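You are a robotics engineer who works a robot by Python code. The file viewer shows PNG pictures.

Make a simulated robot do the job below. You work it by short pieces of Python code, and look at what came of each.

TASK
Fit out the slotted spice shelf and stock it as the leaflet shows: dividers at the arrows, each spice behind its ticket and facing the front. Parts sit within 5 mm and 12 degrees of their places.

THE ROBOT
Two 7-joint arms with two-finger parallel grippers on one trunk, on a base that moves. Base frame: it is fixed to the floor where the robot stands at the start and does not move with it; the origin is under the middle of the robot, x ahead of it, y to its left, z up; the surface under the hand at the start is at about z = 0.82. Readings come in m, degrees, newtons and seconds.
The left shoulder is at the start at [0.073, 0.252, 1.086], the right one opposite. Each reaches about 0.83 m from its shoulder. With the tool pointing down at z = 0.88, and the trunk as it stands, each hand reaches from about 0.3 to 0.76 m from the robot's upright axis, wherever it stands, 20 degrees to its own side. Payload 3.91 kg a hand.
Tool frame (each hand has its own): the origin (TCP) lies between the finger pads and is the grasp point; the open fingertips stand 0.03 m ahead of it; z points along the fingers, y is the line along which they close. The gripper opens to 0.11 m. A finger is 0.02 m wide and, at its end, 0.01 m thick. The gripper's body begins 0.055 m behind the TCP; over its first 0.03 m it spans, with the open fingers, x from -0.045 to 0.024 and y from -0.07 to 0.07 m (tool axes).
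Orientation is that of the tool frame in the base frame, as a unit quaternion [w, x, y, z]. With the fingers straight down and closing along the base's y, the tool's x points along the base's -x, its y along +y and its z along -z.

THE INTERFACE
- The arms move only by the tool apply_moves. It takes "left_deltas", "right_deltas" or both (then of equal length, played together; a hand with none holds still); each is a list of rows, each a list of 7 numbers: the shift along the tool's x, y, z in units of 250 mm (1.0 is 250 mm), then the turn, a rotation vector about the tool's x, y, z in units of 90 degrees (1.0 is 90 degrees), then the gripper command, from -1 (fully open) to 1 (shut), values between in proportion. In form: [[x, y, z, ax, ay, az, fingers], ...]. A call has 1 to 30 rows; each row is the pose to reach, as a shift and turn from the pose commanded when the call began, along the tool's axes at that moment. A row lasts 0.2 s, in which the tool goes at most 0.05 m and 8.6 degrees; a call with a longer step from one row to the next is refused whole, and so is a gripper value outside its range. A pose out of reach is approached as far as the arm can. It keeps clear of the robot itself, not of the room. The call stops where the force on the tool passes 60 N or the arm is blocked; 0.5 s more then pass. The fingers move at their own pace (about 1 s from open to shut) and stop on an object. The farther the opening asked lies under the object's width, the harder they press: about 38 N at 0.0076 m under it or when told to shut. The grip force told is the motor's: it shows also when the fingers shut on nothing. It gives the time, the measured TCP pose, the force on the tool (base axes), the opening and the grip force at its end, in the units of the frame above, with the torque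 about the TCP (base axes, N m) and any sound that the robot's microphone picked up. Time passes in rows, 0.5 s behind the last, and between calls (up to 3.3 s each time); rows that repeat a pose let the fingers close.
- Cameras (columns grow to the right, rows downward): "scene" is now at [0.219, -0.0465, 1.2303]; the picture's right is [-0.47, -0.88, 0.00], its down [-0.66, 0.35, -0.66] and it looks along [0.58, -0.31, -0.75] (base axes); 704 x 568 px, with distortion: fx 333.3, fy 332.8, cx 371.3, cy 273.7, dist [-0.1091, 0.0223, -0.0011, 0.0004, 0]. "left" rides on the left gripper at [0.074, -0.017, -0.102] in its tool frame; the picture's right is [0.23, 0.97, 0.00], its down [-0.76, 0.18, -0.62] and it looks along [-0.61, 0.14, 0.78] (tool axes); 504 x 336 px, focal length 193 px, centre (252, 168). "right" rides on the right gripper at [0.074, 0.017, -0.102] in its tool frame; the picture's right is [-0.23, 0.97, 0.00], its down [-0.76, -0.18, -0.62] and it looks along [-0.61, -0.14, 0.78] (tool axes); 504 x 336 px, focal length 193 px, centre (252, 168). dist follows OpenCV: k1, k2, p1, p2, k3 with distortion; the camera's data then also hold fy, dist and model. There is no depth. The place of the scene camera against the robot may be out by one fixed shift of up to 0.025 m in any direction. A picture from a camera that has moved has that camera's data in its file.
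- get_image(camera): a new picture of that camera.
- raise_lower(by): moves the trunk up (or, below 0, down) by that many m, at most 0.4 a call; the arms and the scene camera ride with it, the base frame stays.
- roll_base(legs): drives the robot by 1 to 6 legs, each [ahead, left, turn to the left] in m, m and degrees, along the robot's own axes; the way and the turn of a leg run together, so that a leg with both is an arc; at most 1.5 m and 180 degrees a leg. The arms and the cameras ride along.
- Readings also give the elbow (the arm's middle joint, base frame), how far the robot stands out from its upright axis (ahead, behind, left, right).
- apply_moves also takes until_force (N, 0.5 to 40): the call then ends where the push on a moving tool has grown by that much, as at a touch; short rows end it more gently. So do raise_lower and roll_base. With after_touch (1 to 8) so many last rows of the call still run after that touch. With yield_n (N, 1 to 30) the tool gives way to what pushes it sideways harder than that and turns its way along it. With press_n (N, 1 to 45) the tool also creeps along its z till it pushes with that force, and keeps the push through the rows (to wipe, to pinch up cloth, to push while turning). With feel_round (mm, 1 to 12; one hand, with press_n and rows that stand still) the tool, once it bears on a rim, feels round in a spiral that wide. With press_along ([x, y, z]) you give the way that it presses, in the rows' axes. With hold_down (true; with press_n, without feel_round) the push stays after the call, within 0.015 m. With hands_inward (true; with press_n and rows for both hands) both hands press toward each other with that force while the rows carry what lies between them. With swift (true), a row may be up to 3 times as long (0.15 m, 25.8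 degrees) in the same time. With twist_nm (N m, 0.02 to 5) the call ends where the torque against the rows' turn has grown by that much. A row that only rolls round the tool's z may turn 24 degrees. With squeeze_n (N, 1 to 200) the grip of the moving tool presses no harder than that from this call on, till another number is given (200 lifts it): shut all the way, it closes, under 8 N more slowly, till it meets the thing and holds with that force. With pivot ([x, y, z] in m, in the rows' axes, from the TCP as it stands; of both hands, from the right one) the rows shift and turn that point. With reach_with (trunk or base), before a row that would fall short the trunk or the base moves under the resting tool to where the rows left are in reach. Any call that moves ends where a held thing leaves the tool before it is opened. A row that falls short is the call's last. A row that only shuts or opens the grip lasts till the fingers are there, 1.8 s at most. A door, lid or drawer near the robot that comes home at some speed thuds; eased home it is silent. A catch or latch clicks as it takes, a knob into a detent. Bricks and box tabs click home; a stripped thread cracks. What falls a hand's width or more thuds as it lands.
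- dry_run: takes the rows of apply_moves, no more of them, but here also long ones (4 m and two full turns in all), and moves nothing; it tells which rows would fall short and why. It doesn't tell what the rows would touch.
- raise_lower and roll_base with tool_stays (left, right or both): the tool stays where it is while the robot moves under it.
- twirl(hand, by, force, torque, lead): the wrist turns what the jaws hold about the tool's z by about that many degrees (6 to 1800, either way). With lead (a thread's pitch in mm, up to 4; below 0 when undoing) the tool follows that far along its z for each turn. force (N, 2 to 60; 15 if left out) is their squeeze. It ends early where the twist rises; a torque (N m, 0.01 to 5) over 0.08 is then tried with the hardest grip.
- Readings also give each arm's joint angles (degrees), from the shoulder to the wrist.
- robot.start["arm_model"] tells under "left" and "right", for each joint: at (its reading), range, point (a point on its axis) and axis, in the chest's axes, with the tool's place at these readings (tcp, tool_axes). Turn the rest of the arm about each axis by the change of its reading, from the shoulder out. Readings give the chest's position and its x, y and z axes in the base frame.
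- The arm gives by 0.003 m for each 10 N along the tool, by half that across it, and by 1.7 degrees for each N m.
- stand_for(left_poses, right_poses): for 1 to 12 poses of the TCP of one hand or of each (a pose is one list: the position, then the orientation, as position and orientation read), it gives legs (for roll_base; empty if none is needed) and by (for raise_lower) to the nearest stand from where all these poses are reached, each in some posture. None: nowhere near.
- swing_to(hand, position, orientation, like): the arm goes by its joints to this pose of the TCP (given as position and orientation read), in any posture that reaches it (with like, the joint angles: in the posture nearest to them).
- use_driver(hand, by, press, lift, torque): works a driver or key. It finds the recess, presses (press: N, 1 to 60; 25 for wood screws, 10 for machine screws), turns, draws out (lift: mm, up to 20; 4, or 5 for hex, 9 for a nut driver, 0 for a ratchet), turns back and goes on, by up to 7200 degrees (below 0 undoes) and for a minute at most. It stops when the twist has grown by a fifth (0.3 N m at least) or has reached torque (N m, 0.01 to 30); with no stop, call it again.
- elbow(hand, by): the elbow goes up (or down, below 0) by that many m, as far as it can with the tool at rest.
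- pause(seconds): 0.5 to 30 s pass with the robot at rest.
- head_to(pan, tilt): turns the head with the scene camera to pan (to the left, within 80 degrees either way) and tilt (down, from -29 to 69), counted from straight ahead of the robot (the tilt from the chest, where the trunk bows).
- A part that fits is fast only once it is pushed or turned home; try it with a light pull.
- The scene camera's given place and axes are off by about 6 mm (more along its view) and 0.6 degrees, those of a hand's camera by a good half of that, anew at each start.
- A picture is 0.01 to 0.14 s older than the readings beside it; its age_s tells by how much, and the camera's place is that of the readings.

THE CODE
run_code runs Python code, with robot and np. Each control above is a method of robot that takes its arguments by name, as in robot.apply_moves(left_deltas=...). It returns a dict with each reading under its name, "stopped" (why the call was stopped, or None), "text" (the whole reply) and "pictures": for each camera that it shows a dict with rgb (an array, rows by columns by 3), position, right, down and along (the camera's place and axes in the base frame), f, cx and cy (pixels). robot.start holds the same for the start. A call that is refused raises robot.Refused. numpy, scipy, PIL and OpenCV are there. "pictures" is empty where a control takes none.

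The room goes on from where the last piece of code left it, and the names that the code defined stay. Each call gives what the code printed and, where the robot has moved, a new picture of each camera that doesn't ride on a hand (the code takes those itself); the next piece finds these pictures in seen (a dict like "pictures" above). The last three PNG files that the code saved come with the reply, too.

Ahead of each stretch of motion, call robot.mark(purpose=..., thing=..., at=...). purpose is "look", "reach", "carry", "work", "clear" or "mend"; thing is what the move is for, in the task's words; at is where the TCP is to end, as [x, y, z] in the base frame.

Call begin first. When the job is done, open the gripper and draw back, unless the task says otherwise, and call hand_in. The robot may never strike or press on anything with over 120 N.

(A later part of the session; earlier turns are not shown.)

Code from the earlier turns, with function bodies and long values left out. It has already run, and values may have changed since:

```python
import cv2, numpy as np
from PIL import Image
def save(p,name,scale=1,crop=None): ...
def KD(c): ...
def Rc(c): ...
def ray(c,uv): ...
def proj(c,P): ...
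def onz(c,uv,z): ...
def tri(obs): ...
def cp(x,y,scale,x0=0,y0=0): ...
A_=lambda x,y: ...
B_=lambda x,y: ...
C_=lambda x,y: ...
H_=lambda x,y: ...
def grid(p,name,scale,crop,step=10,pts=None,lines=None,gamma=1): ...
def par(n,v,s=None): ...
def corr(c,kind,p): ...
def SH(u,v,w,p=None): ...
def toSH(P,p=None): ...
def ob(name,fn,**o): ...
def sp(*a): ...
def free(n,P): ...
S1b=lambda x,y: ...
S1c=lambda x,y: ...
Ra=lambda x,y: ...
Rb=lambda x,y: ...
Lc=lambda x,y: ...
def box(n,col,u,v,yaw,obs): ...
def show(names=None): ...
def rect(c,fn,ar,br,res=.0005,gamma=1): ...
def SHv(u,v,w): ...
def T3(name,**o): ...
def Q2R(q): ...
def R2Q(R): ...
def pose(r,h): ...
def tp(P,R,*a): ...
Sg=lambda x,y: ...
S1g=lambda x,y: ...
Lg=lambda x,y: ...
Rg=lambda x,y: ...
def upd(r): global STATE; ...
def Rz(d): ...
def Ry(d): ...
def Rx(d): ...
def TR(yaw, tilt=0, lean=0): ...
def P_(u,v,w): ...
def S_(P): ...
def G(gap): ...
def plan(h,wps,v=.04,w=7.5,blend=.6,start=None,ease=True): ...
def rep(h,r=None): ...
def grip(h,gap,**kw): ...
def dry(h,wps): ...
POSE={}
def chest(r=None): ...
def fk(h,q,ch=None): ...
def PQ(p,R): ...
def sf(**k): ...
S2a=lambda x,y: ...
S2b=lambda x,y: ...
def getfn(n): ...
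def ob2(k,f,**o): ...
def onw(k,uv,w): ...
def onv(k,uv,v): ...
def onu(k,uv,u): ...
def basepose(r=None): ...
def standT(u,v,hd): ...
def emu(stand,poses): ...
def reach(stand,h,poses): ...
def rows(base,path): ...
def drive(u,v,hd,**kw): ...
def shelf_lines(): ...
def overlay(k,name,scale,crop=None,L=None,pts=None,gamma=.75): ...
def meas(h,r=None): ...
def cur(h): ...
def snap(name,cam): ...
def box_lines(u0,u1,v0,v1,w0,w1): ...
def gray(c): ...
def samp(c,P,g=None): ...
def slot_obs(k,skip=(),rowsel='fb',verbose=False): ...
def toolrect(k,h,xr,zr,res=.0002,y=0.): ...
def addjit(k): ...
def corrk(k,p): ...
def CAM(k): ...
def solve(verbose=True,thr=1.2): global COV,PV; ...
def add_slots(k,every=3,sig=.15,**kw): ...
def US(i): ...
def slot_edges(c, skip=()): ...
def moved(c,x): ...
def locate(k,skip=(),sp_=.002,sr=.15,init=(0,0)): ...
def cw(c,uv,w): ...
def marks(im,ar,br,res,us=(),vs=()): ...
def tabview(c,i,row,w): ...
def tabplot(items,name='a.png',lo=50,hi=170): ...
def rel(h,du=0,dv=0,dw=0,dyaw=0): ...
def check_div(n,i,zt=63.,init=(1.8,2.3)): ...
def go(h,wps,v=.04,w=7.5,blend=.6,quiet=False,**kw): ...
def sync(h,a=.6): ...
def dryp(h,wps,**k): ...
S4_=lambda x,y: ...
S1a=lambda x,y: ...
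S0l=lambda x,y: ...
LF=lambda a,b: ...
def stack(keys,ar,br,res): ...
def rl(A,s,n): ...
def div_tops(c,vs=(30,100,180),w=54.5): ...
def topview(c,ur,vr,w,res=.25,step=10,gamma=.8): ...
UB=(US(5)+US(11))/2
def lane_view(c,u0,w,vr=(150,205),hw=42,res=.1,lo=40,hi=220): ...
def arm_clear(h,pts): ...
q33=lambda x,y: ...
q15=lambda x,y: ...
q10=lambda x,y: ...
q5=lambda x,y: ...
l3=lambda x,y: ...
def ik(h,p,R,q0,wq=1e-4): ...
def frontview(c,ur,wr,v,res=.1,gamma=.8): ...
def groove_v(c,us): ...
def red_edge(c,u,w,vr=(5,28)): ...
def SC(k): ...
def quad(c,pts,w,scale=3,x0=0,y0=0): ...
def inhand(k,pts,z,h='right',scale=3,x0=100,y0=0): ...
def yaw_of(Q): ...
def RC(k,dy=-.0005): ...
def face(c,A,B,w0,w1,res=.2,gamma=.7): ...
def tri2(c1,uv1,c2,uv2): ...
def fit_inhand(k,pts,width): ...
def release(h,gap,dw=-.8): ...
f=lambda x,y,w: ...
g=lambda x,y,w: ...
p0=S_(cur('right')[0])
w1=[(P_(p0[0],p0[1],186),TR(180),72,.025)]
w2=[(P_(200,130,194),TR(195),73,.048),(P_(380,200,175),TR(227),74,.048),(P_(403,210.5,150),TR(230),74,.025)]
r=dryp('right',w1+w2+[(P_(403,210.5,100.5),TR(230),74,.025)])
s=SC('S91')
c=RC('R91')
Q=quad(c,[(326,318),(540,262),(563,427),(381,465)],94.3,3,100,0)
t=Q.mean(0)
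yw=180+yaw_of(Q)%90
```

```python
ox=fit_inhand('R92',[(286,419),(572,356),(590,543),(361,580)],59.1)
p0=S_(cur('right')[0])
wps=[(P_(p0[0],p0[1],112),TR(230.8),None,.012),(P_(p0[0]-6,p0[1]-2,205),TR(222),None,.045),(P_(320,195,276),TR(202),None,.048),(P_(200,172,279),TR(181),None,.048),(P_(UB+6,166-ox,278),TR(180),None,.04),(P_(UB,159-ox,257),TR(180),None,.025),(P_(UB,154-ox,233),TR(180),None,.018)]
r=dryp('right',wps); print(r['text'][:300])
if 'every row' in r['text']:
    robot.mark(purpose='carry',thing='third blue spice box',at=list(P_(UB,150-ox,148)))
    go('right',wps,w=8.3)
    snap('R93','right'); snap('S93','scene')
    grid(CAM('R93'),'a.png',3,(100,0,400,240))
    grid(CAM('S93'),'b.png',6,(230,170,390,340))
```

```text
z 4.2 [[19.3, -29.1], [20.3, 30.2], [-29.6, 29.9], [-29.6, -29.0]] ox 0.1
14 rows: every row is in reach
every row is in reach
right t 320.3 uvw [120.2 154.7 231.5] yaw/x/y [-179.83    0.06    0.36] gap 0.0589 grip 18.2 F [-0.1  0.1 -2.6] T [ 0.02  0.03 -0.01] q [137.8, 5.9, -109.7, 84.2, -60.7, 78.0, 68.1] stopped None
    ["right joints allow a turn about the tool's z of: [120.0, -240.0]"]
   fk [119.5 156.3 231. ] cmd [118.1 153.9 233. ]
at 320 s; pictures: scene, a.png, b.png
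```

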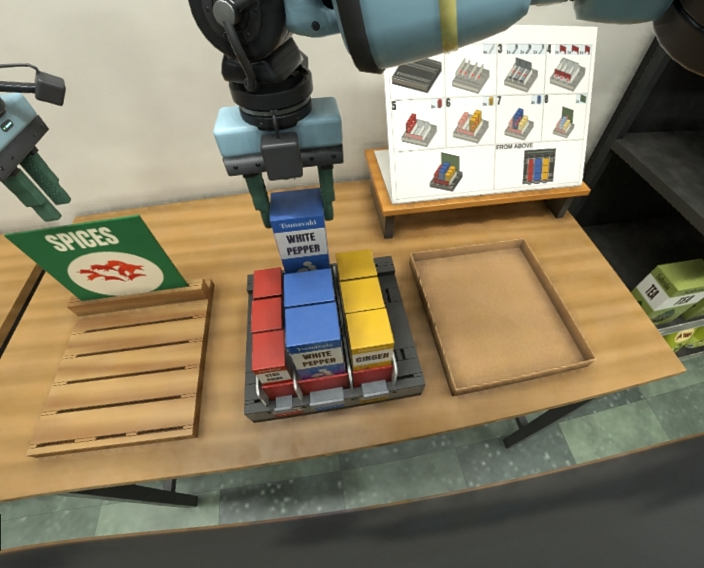

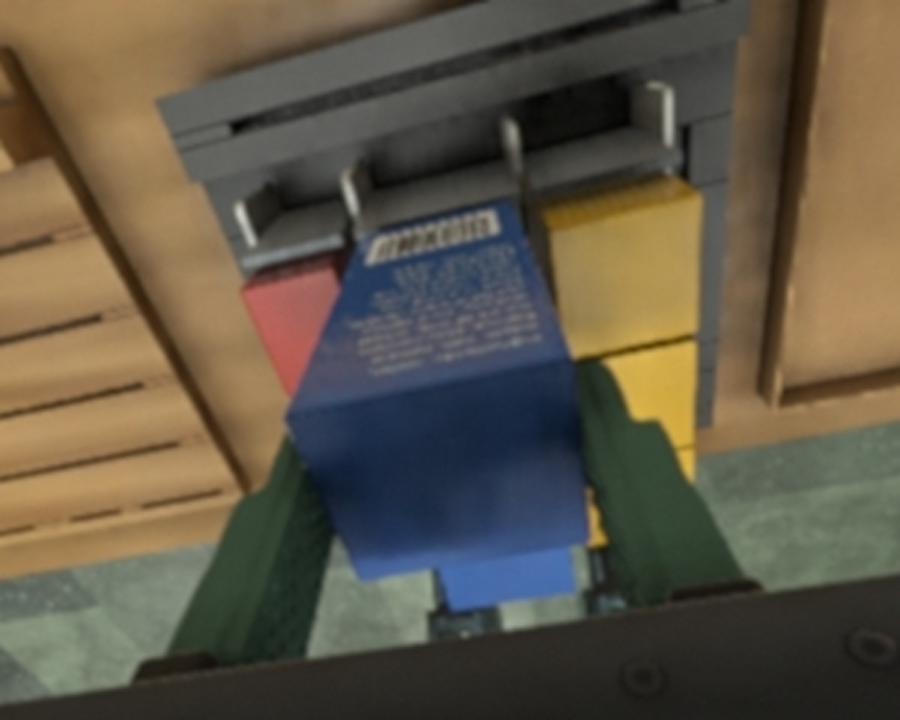

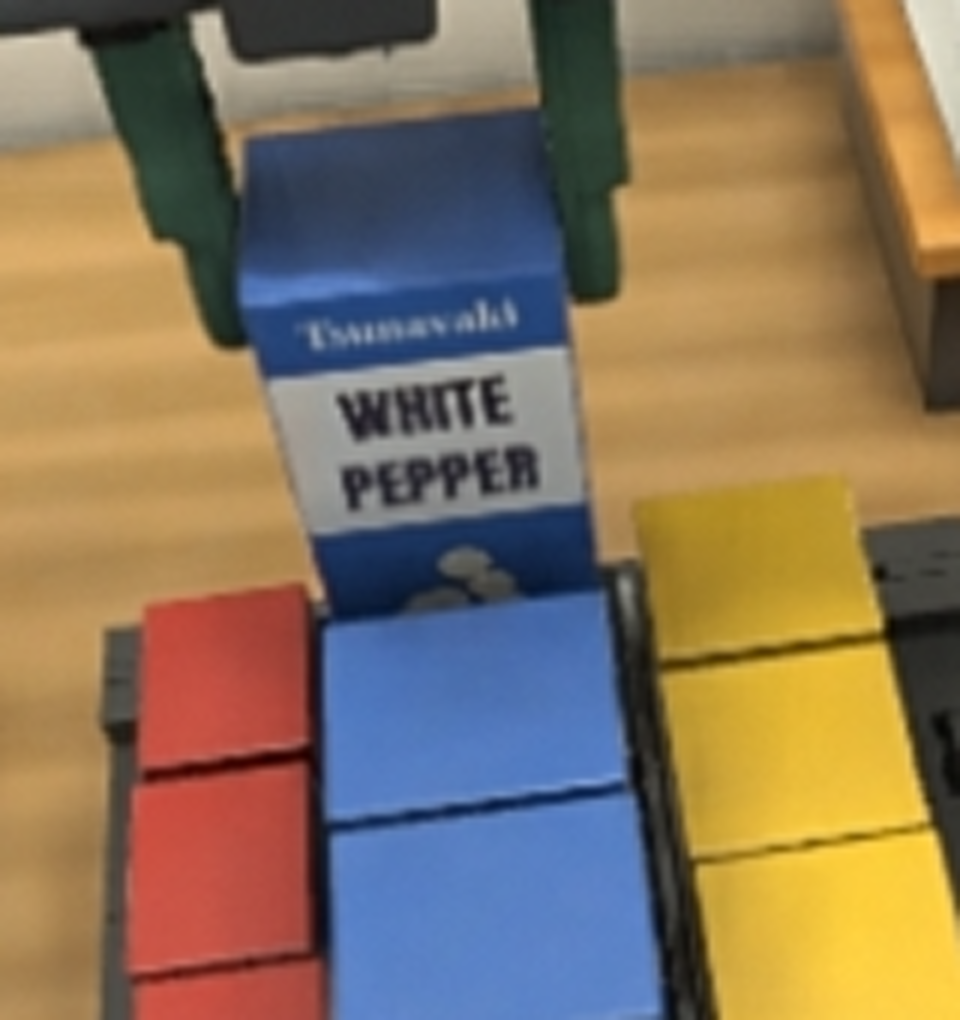

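```python
c=RC('R93',-.0014); W=S_(POSE['R93']['right'][0])[2]; f=lambda x,y,w:cw(c,cp(x,y,3,100,0),w); print(W)
print('back bottom',f(360,238,W-144.5),f(512,201,W-144.5)); print('top',f(286,419,W-5),f(572,358,W-5),f(591,543,W-5),f(361,581,W-5))
print('div',f(355,215,54.5),f(347,185,54.5),f(514,160,54.5),f(510,130,54.5)); print('tray plate front top',f(244,273,78),f(340,250,78),f(540,203,78),f(680,166,78))
print('red3 back',f(241,290,96),f(330,268,96),'yel3 back',f(552,228,112.5),f(700,194,112.5))
s=SC('S93'); g=lambda x,y,w:cw(s,cp(x,y,6,230,170),w)
quad(s,[(246,143),(540,110),(562,270),(242,307)],W-5,6,230,170); print('front top',g(242,307,W-5),g(562,270,W-5)); print('box2 back',g(324,625,142.8),g(605,590,142.8))
```

```text
231.3
back bottom [ 87.6 182.5  86.8] [148.7 182.4  86.8]
top [ 89.4 180.5 226.3] [149.4 181.  226.3] [149.3 131.  226.3] [ 89.3 130.7 226.3]
div [ 81.9 185.3  54.5] [ 82.4 197.2  54.5] [153.4 190.8  54.5] [153.5 201.6  54.5]
tray plate front top [ 33.2 178.1  78. ] [ 76.2 178.   78. ] [159.8 177.5  78. ] [214.  178.5  78. ]
red3 back [ 36.4 176.1  96. ] [ 74.4 176.4  96. ] yel3 back [159.9 176.1 112.5] [210.5 175.8 112.5]
centre [119.4 155.1] sides [58.1, 48.0, 58.4, 47.7] ang [-0.3, -89.6, 179.4, 90.0]
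front top [ 90.3 131.5 226.3] [148.7 130.9 226.3]
box2 back [ 88.9 123.4 142.8] [148.5 122.7 142.8]
at 320 s; pictures: none, as the robot has not moved
```

```python
p0=S_(cur('right')[0]); Rt=TR(180,-.7)
r=go('right',[(P_(p0[0]-.4,p0[1]-5.0,p0[2]-1),Rt,None,.003),(P_(p0[0]-.4,p0[1]-5.0,p0[2]-13),Rt,None,.003),(P_(p0[0]-.4,p0[1]-4.8,156),Rt,None,.005),(P_(p0[0]-.4,p0[1]-4.8,141),Rt,None,.003)],until_force=3.5)
snap('R94','right'); snap('S94','scene')
grid(CAM('R94'),'a.png',3,(100,0,400,240))
grid(CAM('S94'),'b.png',6,(240,220,400,390))
```

```text
ended short by [0.4 1.8 7.9]
right t 325.6 uvw [118.6 150.1 149.3] yaw/x/y [-179.83   -0.02   -0.58] gap 0.0589 grip 18.2 F [0.6 0.4 1.2] T [-0.04 -0.06  0.02] q [130.8, 4.9, -114.0, 87.0, -66.5, 70.6, 71.3] stopped stopped in row 24 (right hand): the force on the tool changed by as much as was asked; the commanded pose now lies on the row's line, as far along as the tool got
    ["right joints allow a turn about the tool's z of: [120.0, -240.0]", "stopped in row 24 (right hand): the force on the tool changed by as much as was asked; the commanded pose now lies on the row's line, as far along as the tool got"]
   fk [117.5 151.7 148.4] cmd [117.7 149.1 148.9]
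at 326 s; pictures: scene, a.png, b.png
```

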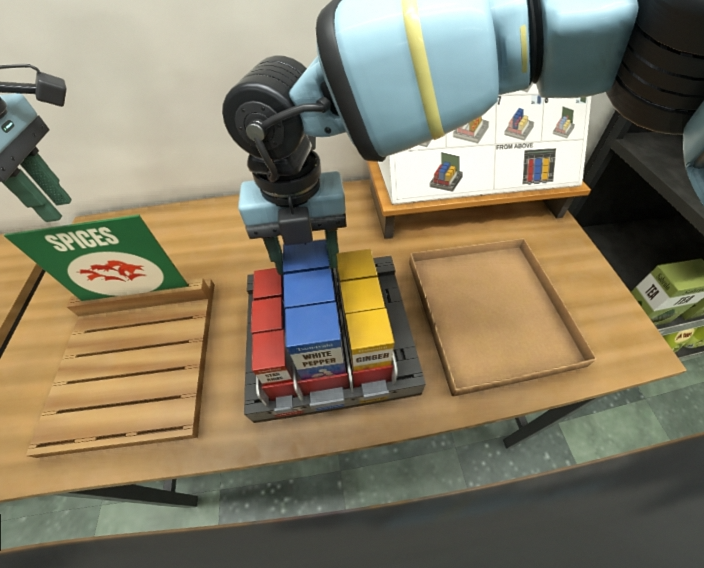

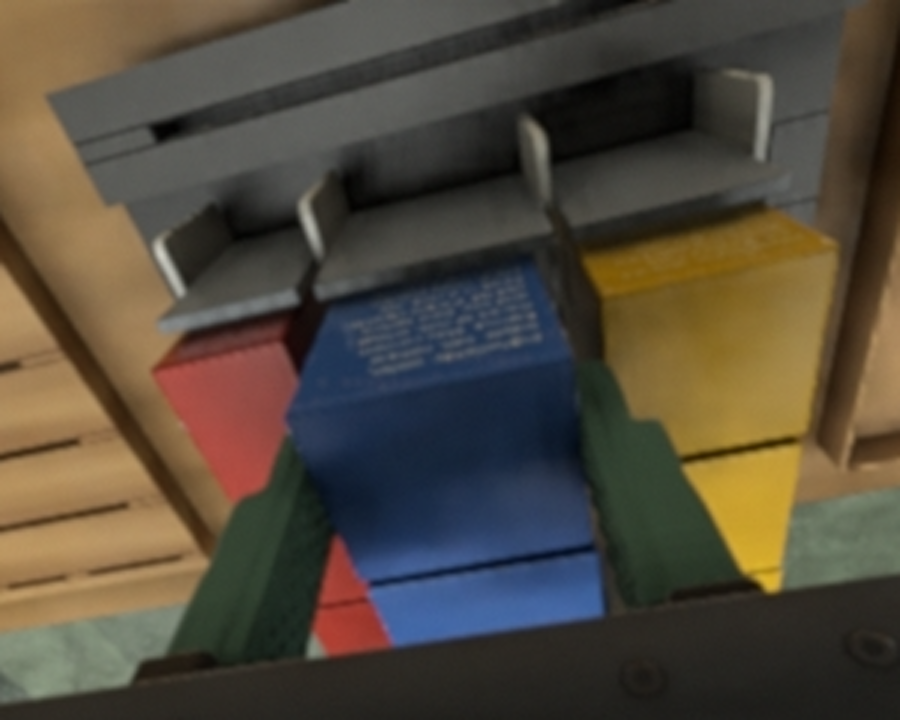

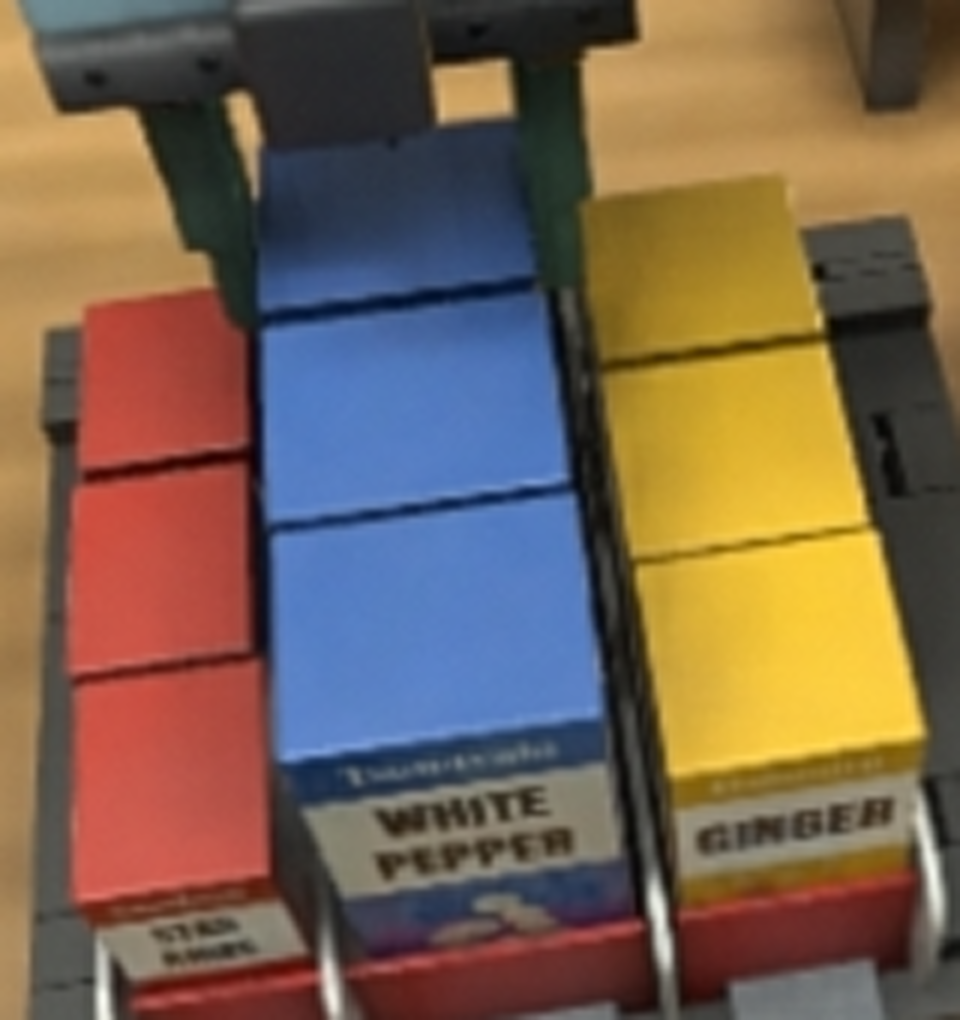

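```python
p0=S_(cur('right')[0])
w1=[(P_(p0[0],p0[1],188),TR(180),72,.025)]
w2=[(P_(200,180,200),TR(155),80,.048),(P_(345,238,175),TR(95),90,.04)]
r=dryp('right',w1+w2); print(r['text'][:400])
if 'every row' in r['text']:
    robot.mark(purpose='clear',thing='third blue spice box',at=list(P_(345,238,175)))
    grip('right',70)
    go('right',w1+w2,w=8.3)
    snap('R95','right'); snap('S95','scene'); snap('L95','left'); rep('left')
    grid(CAM('R95'),'a.png',3,(100,0,400,240))
    grid(CAM('S95'),'b.png',6,(0,190,230,340))
    grid(CAM('L95'),'c.png',4,(140,0,360,220))
```

```text
15 rows: every row is in reach
every row is in reach
right t 326.1 uvw [118.  151.7 147.9] yaw/x/y [-179.83   -0.02   -0.58] gap 0.0698 grip 0.1 F [0.5 0.7 0.5] T [-0.01 -0.01  0.  ] q [130.8, 4.8, -114.0, 86.8, -66.5, 70.7, 71.2] stopped None
    ["right joints allow a turn about the tool's z of: [120.0, -240.0]"]
right t 329.4 uvw [346.2 237.7 175.7] yaw/x/y [94.87 -0.05 -0.25] gap 0.0899 grip 0.1 F [ 0.3 -0.2  0. ] T [0. 0. 0.] q [136.5, 27.9, -125.5, 81.6, -62.6, 72.8, 125.0] stopped None
    ["right joints allow a turn about the tool's z of: [50.0, -300.0]"]
   fk [346.2 238.9 176.7] cmd [345. 238. 175.]
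left t 329.4 uvw [-210.2  240.2  228.9] yaw/x/y [89.96 -0.04 -0.25] gap 0.0235 grip 0.1 F [ 0.5  0.3 -0.1] T [ 0.01 -0.01 -0.04] q [130.5, 49.8, -104.6, 83.0, -77.5, 92.7, -55.7] stopped None
    ["right joints allow a turn about the tool's z of: [50.0, -300.0]"]
at 329 s; pictures: scene, a.png, b.png, c.png
```

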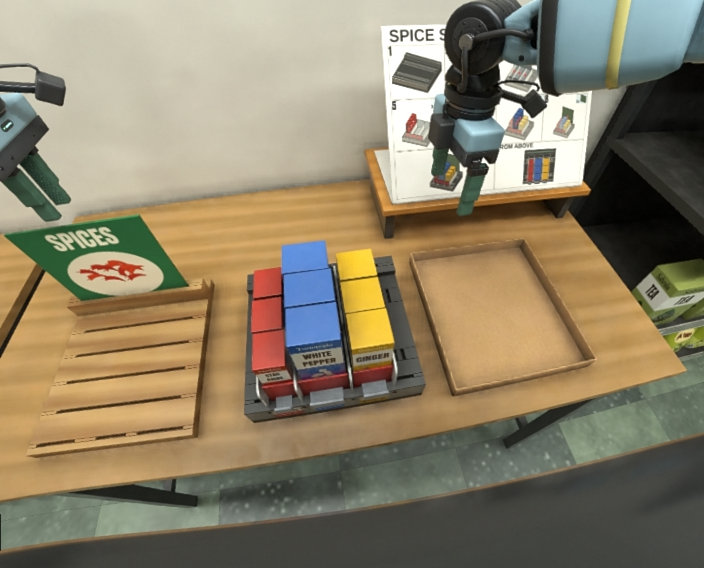

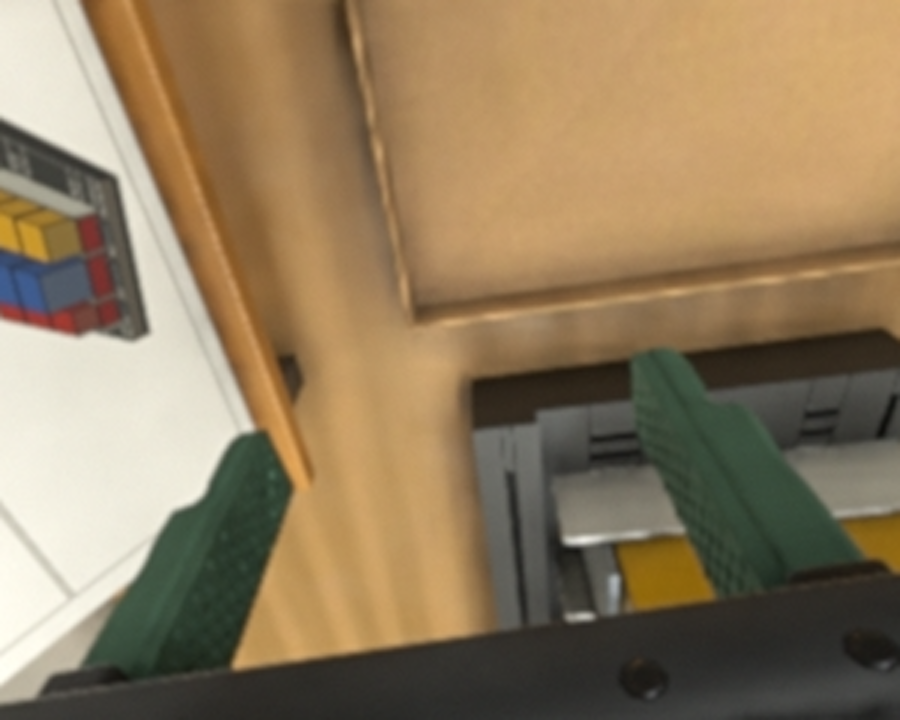

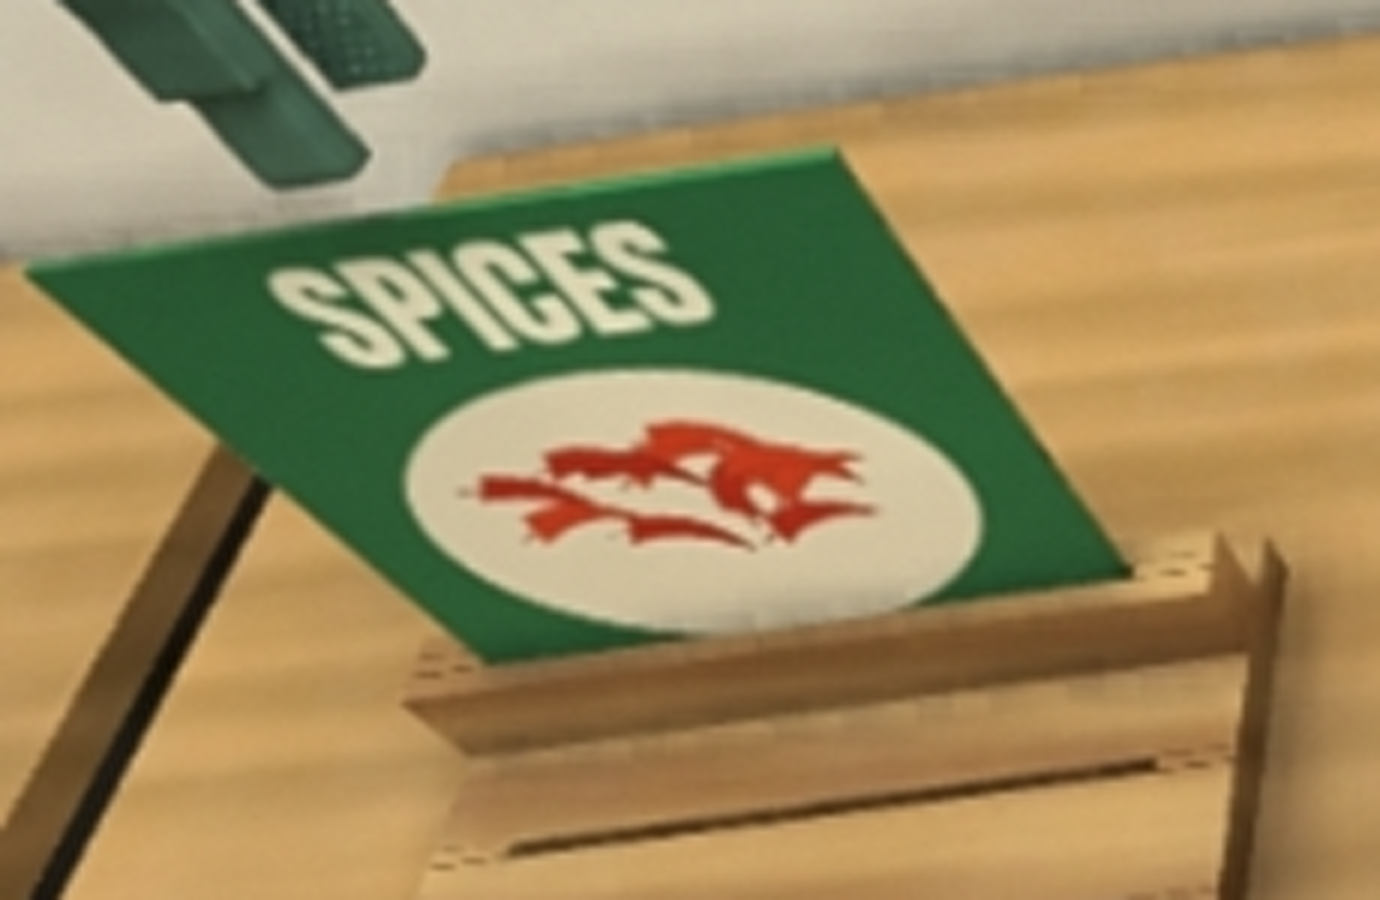

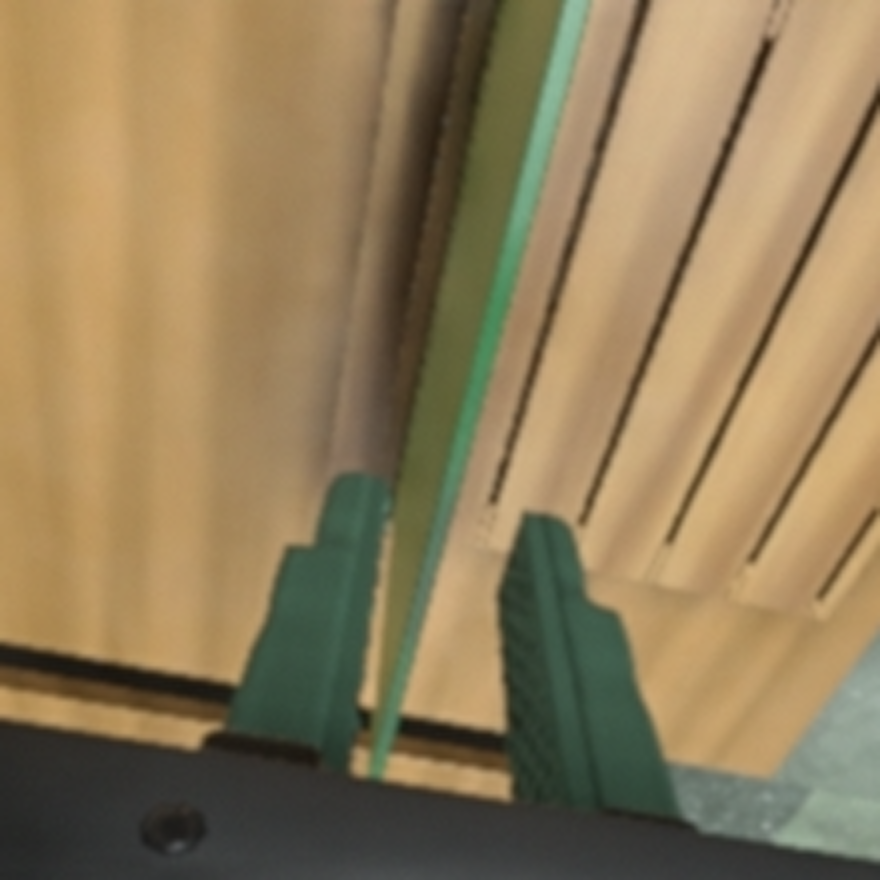

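```python
c=CAM('L95'); f=lambda x,y,w:cw(c,cp(x,y,4,140,0),w)
for w in (170,174,178): print('top edge',f(575,5,w),f(497,300,w),f(437,540,w),f(378,770,w))
print('top width',f(561,5,174),f(590,5,174))
print('base back',f(497,5,3),f(440,240,3),f(395,470,3))
s=SC('S95')
def on_v(c,uv,v):
    A=S_(np.array(c['position'])); B=cw(c,uv,A[2]-200); t=(v-A[1])/(B[1]-A[1]); return np.round(A+t*(B-A),1)
for v in (238,240,242): print(v,[on_v(s,cp(*p,6,0,190),v).tolist() for p in [(25,272),(835,152),(487,664),(1130,570)]])
print(S_(cur('left')[0]))
```

```text
top edge [-128.   240.3  170. ] [-172.6  240.6  170. ] [-226.7  240.2  170. ] [-307.4  240.1  170. ]
top edge [-128.2  240.7  174. ] [-171.7  241.   174. ] [-224.5  240.7  174. ] [-303.2  240.6  174. ]
top edge [-128.4  241.1  178. ] [-170.8  241.5  178. ] [-222.3  241.1  178. ] [-299.  241.  178.]
top width [-128.7  242.8  174. ] [-127.7  238.4  174. ]
base back [-124.5  246.4    3. ] [-194.   249.2    3. ] [-288.6  248.3    3. ]
238 [[-308.9, 238.0, 173.2], [-108.8, 238.0, 174.5], [-307.4, 238.0, 5.9], [-106.9, 238.0, 9.0]]
240 [[-311.3, 240.0, 171.7], [-110.1, 240.0, 173.0], [-309.7, 240.0, 3.5], [-108.2, 240.0, 6.6]]
242 [[-313.6, 242.0, 170.1], [-111.5, 242.0, 171.4], [-312.1, 242.0, 1.1], [-109.6, 242.0, 4.2]]
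[-211.  241.  228.]
at 329 s; pictures: none, as the robot has not moved
```

```python
grid(CAM('L43'),'a.png',6,(0,100,120,280),gamma=.8)
grid(CAM('L95'),'b.png',10,(220,0,320,100),gamma=.6)
grid(CAM('S95'),'c.png',14,(160,265,225,310),gamma=.8)
```

```text
at 329 s; pictures: a.png, b.png, c.png
```

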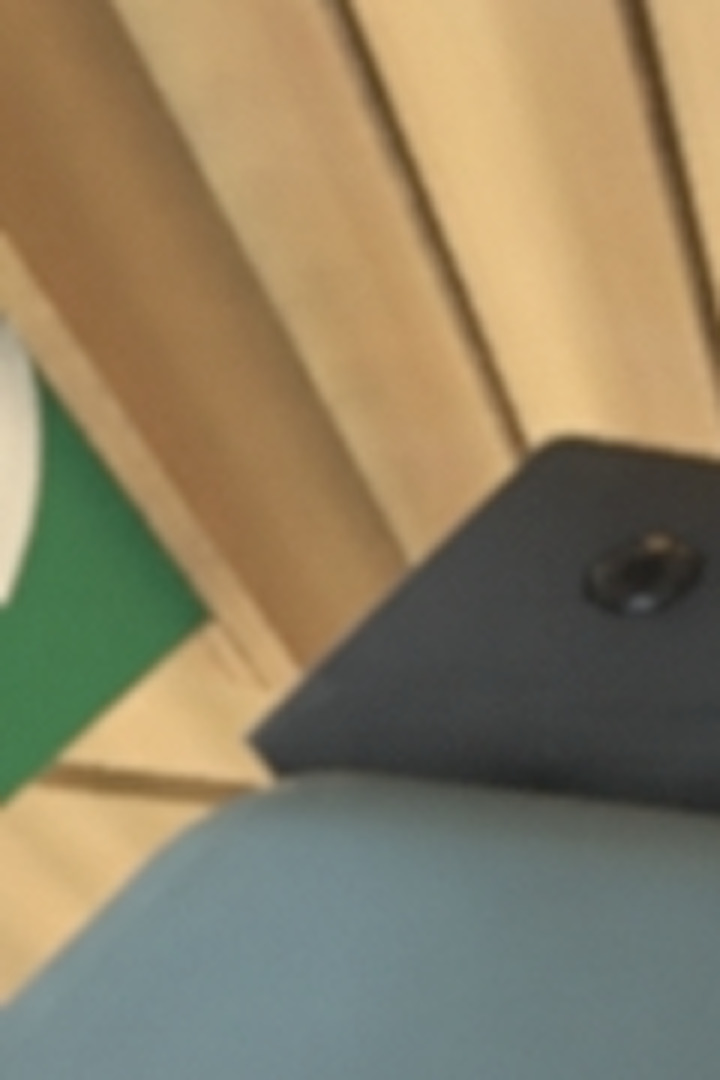

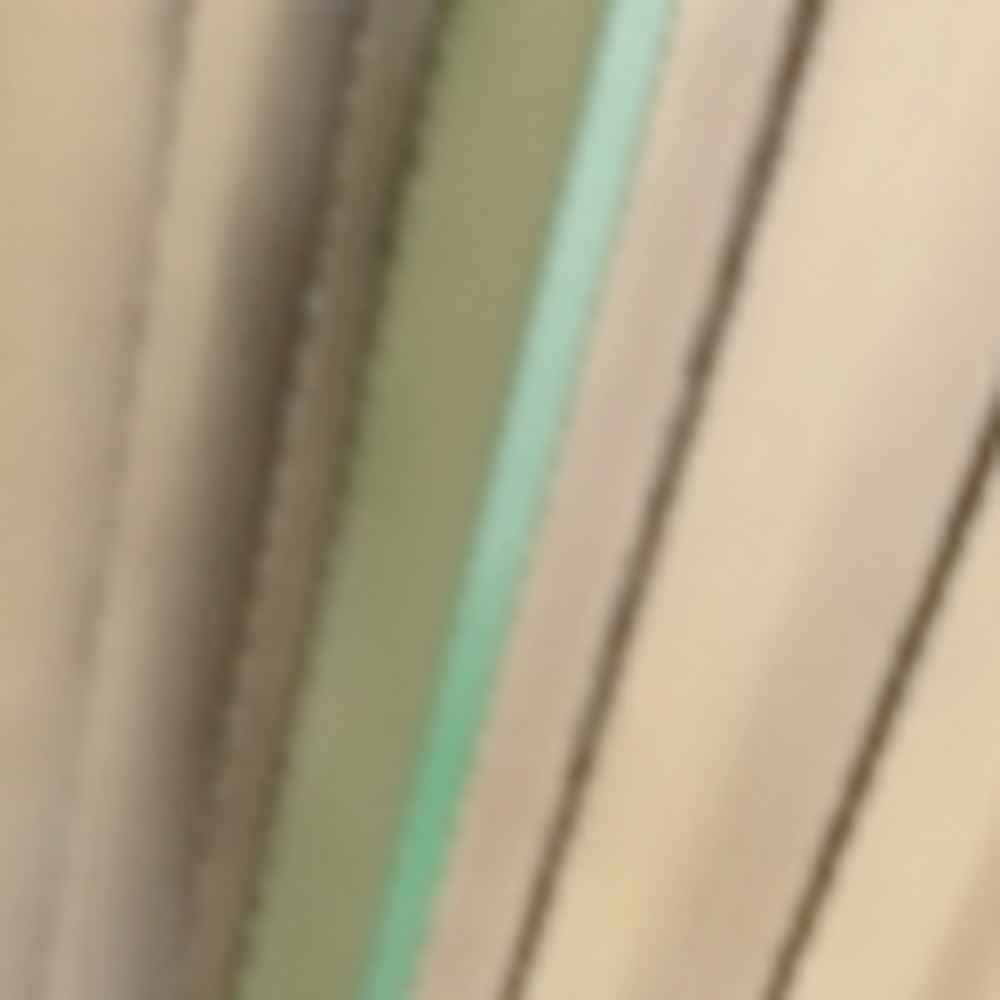

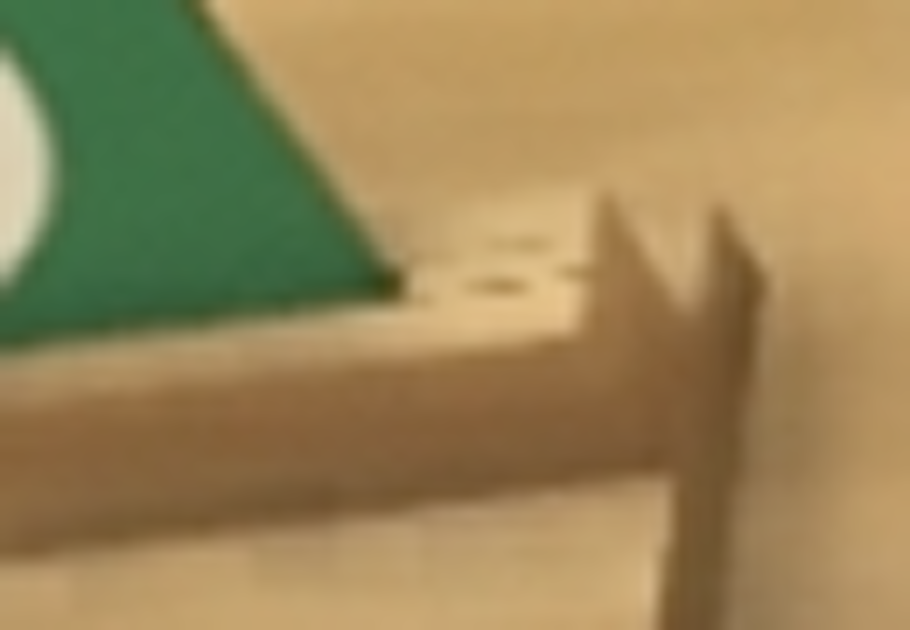

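```python
c=CAM('L43'); f=lambda x,y,w:cw(c,cp(x,y,6,0,100),w)
print('block front base',f(110,0,-32),f(410,560,-32),'slot5',f(335,0,-32),f(520,445,-32))
print('block front top',[f(0,228,w).tolist() for w in (0,3,6)],'slot front',[f(208,618,w).tolist() for w in (0,3,6)])
c=CAM('L95'); f=lambda x,y,w:cw(c,cp(x,y,10,220,0),w)
print('slot back',f(445,0,3),f(235,1000,3),'block back',f(365,0,3),f(190,1000,3),'slot5',f(815,0,-32),f(515,1000,-32))
print('top faces',f(610,0,174),f(680,0,174),f(360,1000,174),f(410,1000,174))
s=SC('S95'); g=lambda x,y,w:cw(s,cp(x,y,14,160,265),w)
print('plug lines',g(520,243,3),g(500,287,3),'front top',g(585,335,3),'front base',g(672,472,-32),'back top',g(603,190,3))
# the rail slot in the shelf, from the right hand's camera
c=RC('R94',-.0014); f=lambda x,y,w:cw(c,cp(x,y,3,100,0),w); print('rail slot left end',f(150,126,11),f(157,142,11))
c=RC('R79',-.0014); print('ends',f(93,154,11),f(99,166,11),f(520,34,11),f(524,48,11))
Image.fromarray(topview(SC('S55'),(10,260),(190,260),11,.2)).save('a.png')
Image.fromarray(topview(RC('R79',-.0014),(10,260),(190,260),11,.2)).save('b.png')
```

```text
block front base [-190.5  236.4  -32. ] [-331.6  236.3  -32. ] slot5 [-181.7  199.1  -32. ] [-284.4  198.7  -32. ]
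block front top [[-217.2, 237.8, 0.0], [-214.4, 233.8, 3.0], [-211.7, 229.9, 6.0]] slot front [[-318.5, 249.8, 0.0], [-313.9, 245.6, 3.0], [-309.3, 241.4, 6.0]]
slot back [-123.2  246.5    3. ] [-255.4  246.6    3. ] block back [-125.6  256.5    3. ] [-257.2  254.1    3. ] slot5 [-109.5  194.2  -32. ] [-255.7  194.   -32. ]
top faces [-128.   242.6  174. ] [-127.   238.4  174. ] [-191.5  242.6  174. ] [-190.5  238.6  174. ]
plug lines [-94.7 246.4   3. ] [-96.3 239.6   3. ] front top [-84.  229.9   3. ] front base [-86.5 232.9 -32. ] back top [-84.8 253.4   3. ]
rail slot left end [ 28.7 226.6  11. ] [ 28.5 221.8  11. ]
ends [ 27.9 227.   11. ] [ 27.8 222.   11. ] [231.5 226.8  11. ] [232.5 221.8  11. ]
at 329 s; pictures: a.png, b.png
```

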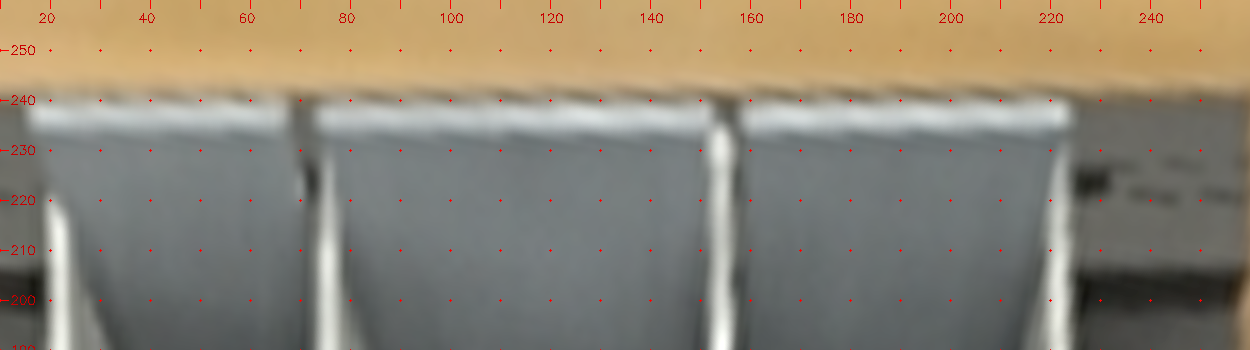

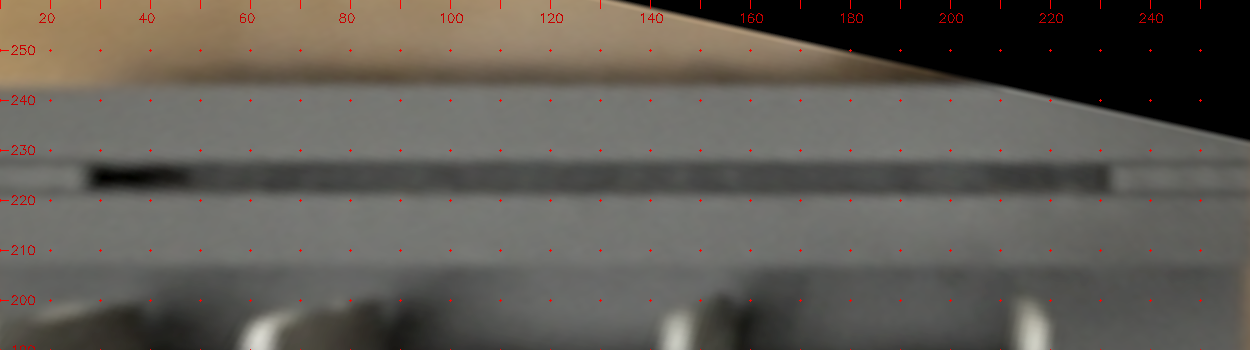

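```python
robot.mark(purpose='reach',thing='green SPICES sign',at=list(P_(-211.2,243,160)))
go('left',[(P_(-211.4,242.3,195),TR(90),22,.025),(P_(-211.4,242.8,160),TR(90),16,.016)])
snap('L96','left')
grid(CAM('L96'),'a.png',4,(140,0,360,220))
```

```text
left t 331.0 uvw [-210.7  242.5  160.8] yaw/x/y [90.12  0.03 -0.16] gap 0.0186 grip 0.0 F [ 0.4 -0.1  0.9] T [ 0.03 -0.01  0.01] q [123.7, 50.8, -105.8, 84.8, -81.3, 85.7, -55.0] stopped None
    ["left joints allow a turn about the tool's z of: [110.0, -230.0]"]
   fk [-211.5  243.8  160.4] cmd [-211.4  242.8  160. ]
at 331 s; pictures: scene, a.png
```

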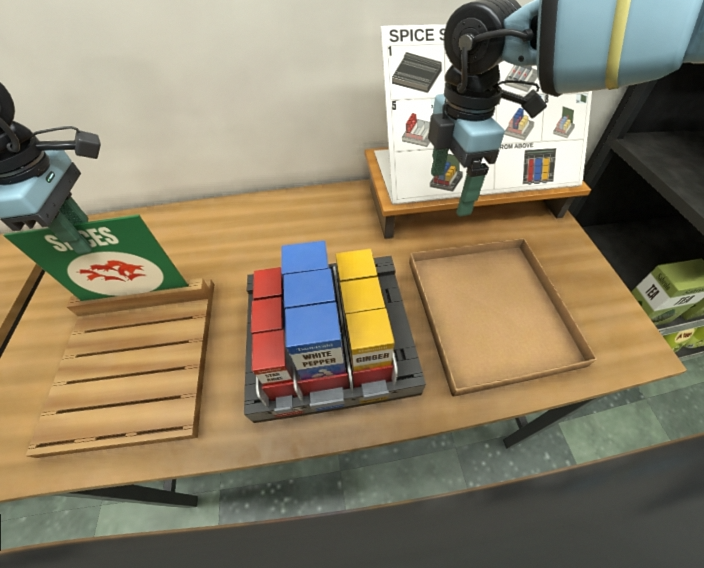

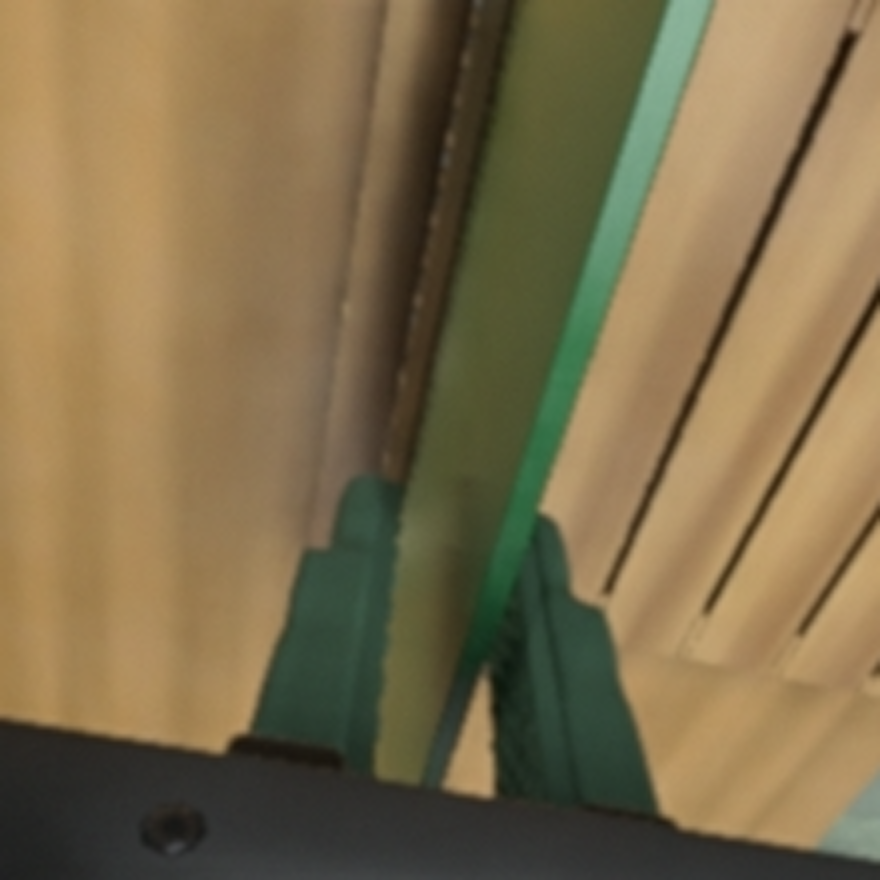

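```python
grip('left',1.5,squeeze_n=20)
snap('L97','left'); grid(CAM('L97'),'a.png',4,(140,0,360,220))
p0=S_(cur('left')[0]); print(p0)
wps=[(P_(p0[0],p0[1],p0[2]+10),TR(90),None,.006),(P_(p0[0],p0[1],p0[2]+62),TR(90),None,.018),(P_(-170,240,246),TR(90),None,.035),(P_(90,226,246),TR(90),None,.04),(P_(129.5,223.5,226),TR(90),None,.015)]
r=dryp('left',wps); print(r['text'][:400])
```

```text
left t 331.8 uvw [-210.6  242.4  160.8] yaw/x/y [90.12  0.03 -0.16] gap 0.0038 grip 37.6 F [-0.2  0.3  0.3] T [-0.01 -0.01 -0.01] q [123.7, 50.8, -105.8, 84.8, -81.3, 85.7, -55.0] stopped None
    ["left joints allow a turn about the tool's z of: [110.0, -230.0]"]
[-211.4  242.8  160. ]
17 rows: every row is in reach
every row is in reach
at 332 s; pictures: scene, a.png
```

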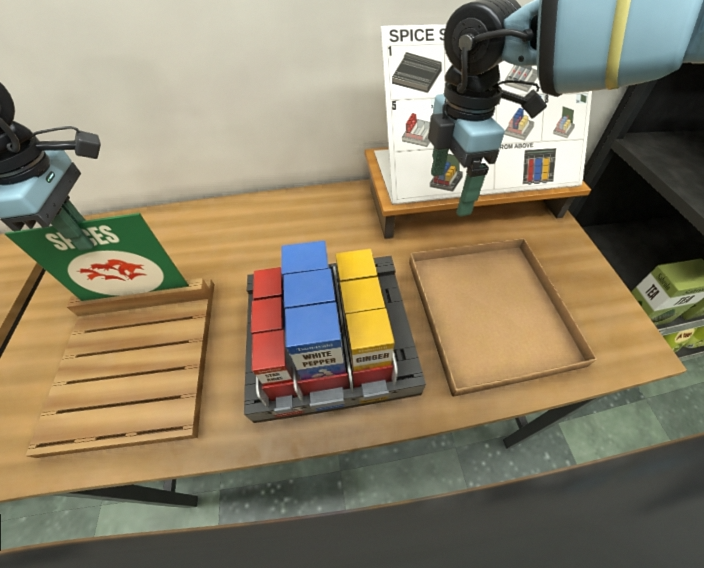

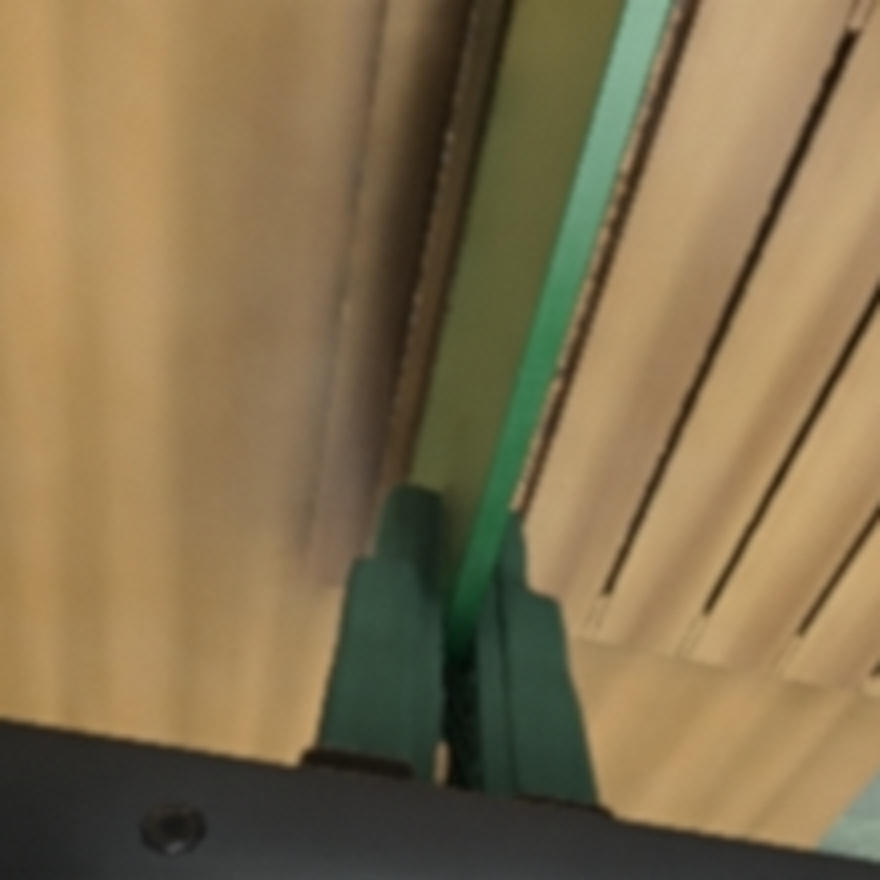

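```python
robot.mark(purpose='carry',thing='green SPICES sign',at=list(P_(129.5,223.5,195)))
go('left',wps)
snap('L98','left'); snap('S98','scene'); snap('R98','right')
grid(CAM('L98'),'a.png',4,(140,0,360,220))
grid(CAM('S98'),'b.png',5,(190,110,430,320))
grid(CAM('R98'),'c.png',10,(240,120,330,215),gamma=.8)
```

```text
left t 335.5 uvw [131.8 223.3 225.6] yaw/x/y [90.12  0.21 -0.29] gap 0.0038 grip 19.4 F [-0.2 -0.4 -0.6] T [-0.    0.01 -0.01] q [125.5, 6.8, -99.4, 68.8, -72.9, 89.1, -27.0] stopped None
    ["left joints allow a turn about the tool's z of: [140.0, -220.0]"]
   fk [132.  224.5 226.3] cmd [129.5 223.5 226. ]
at 336 s; pictures: scene, a.png, b.png, c.png
```

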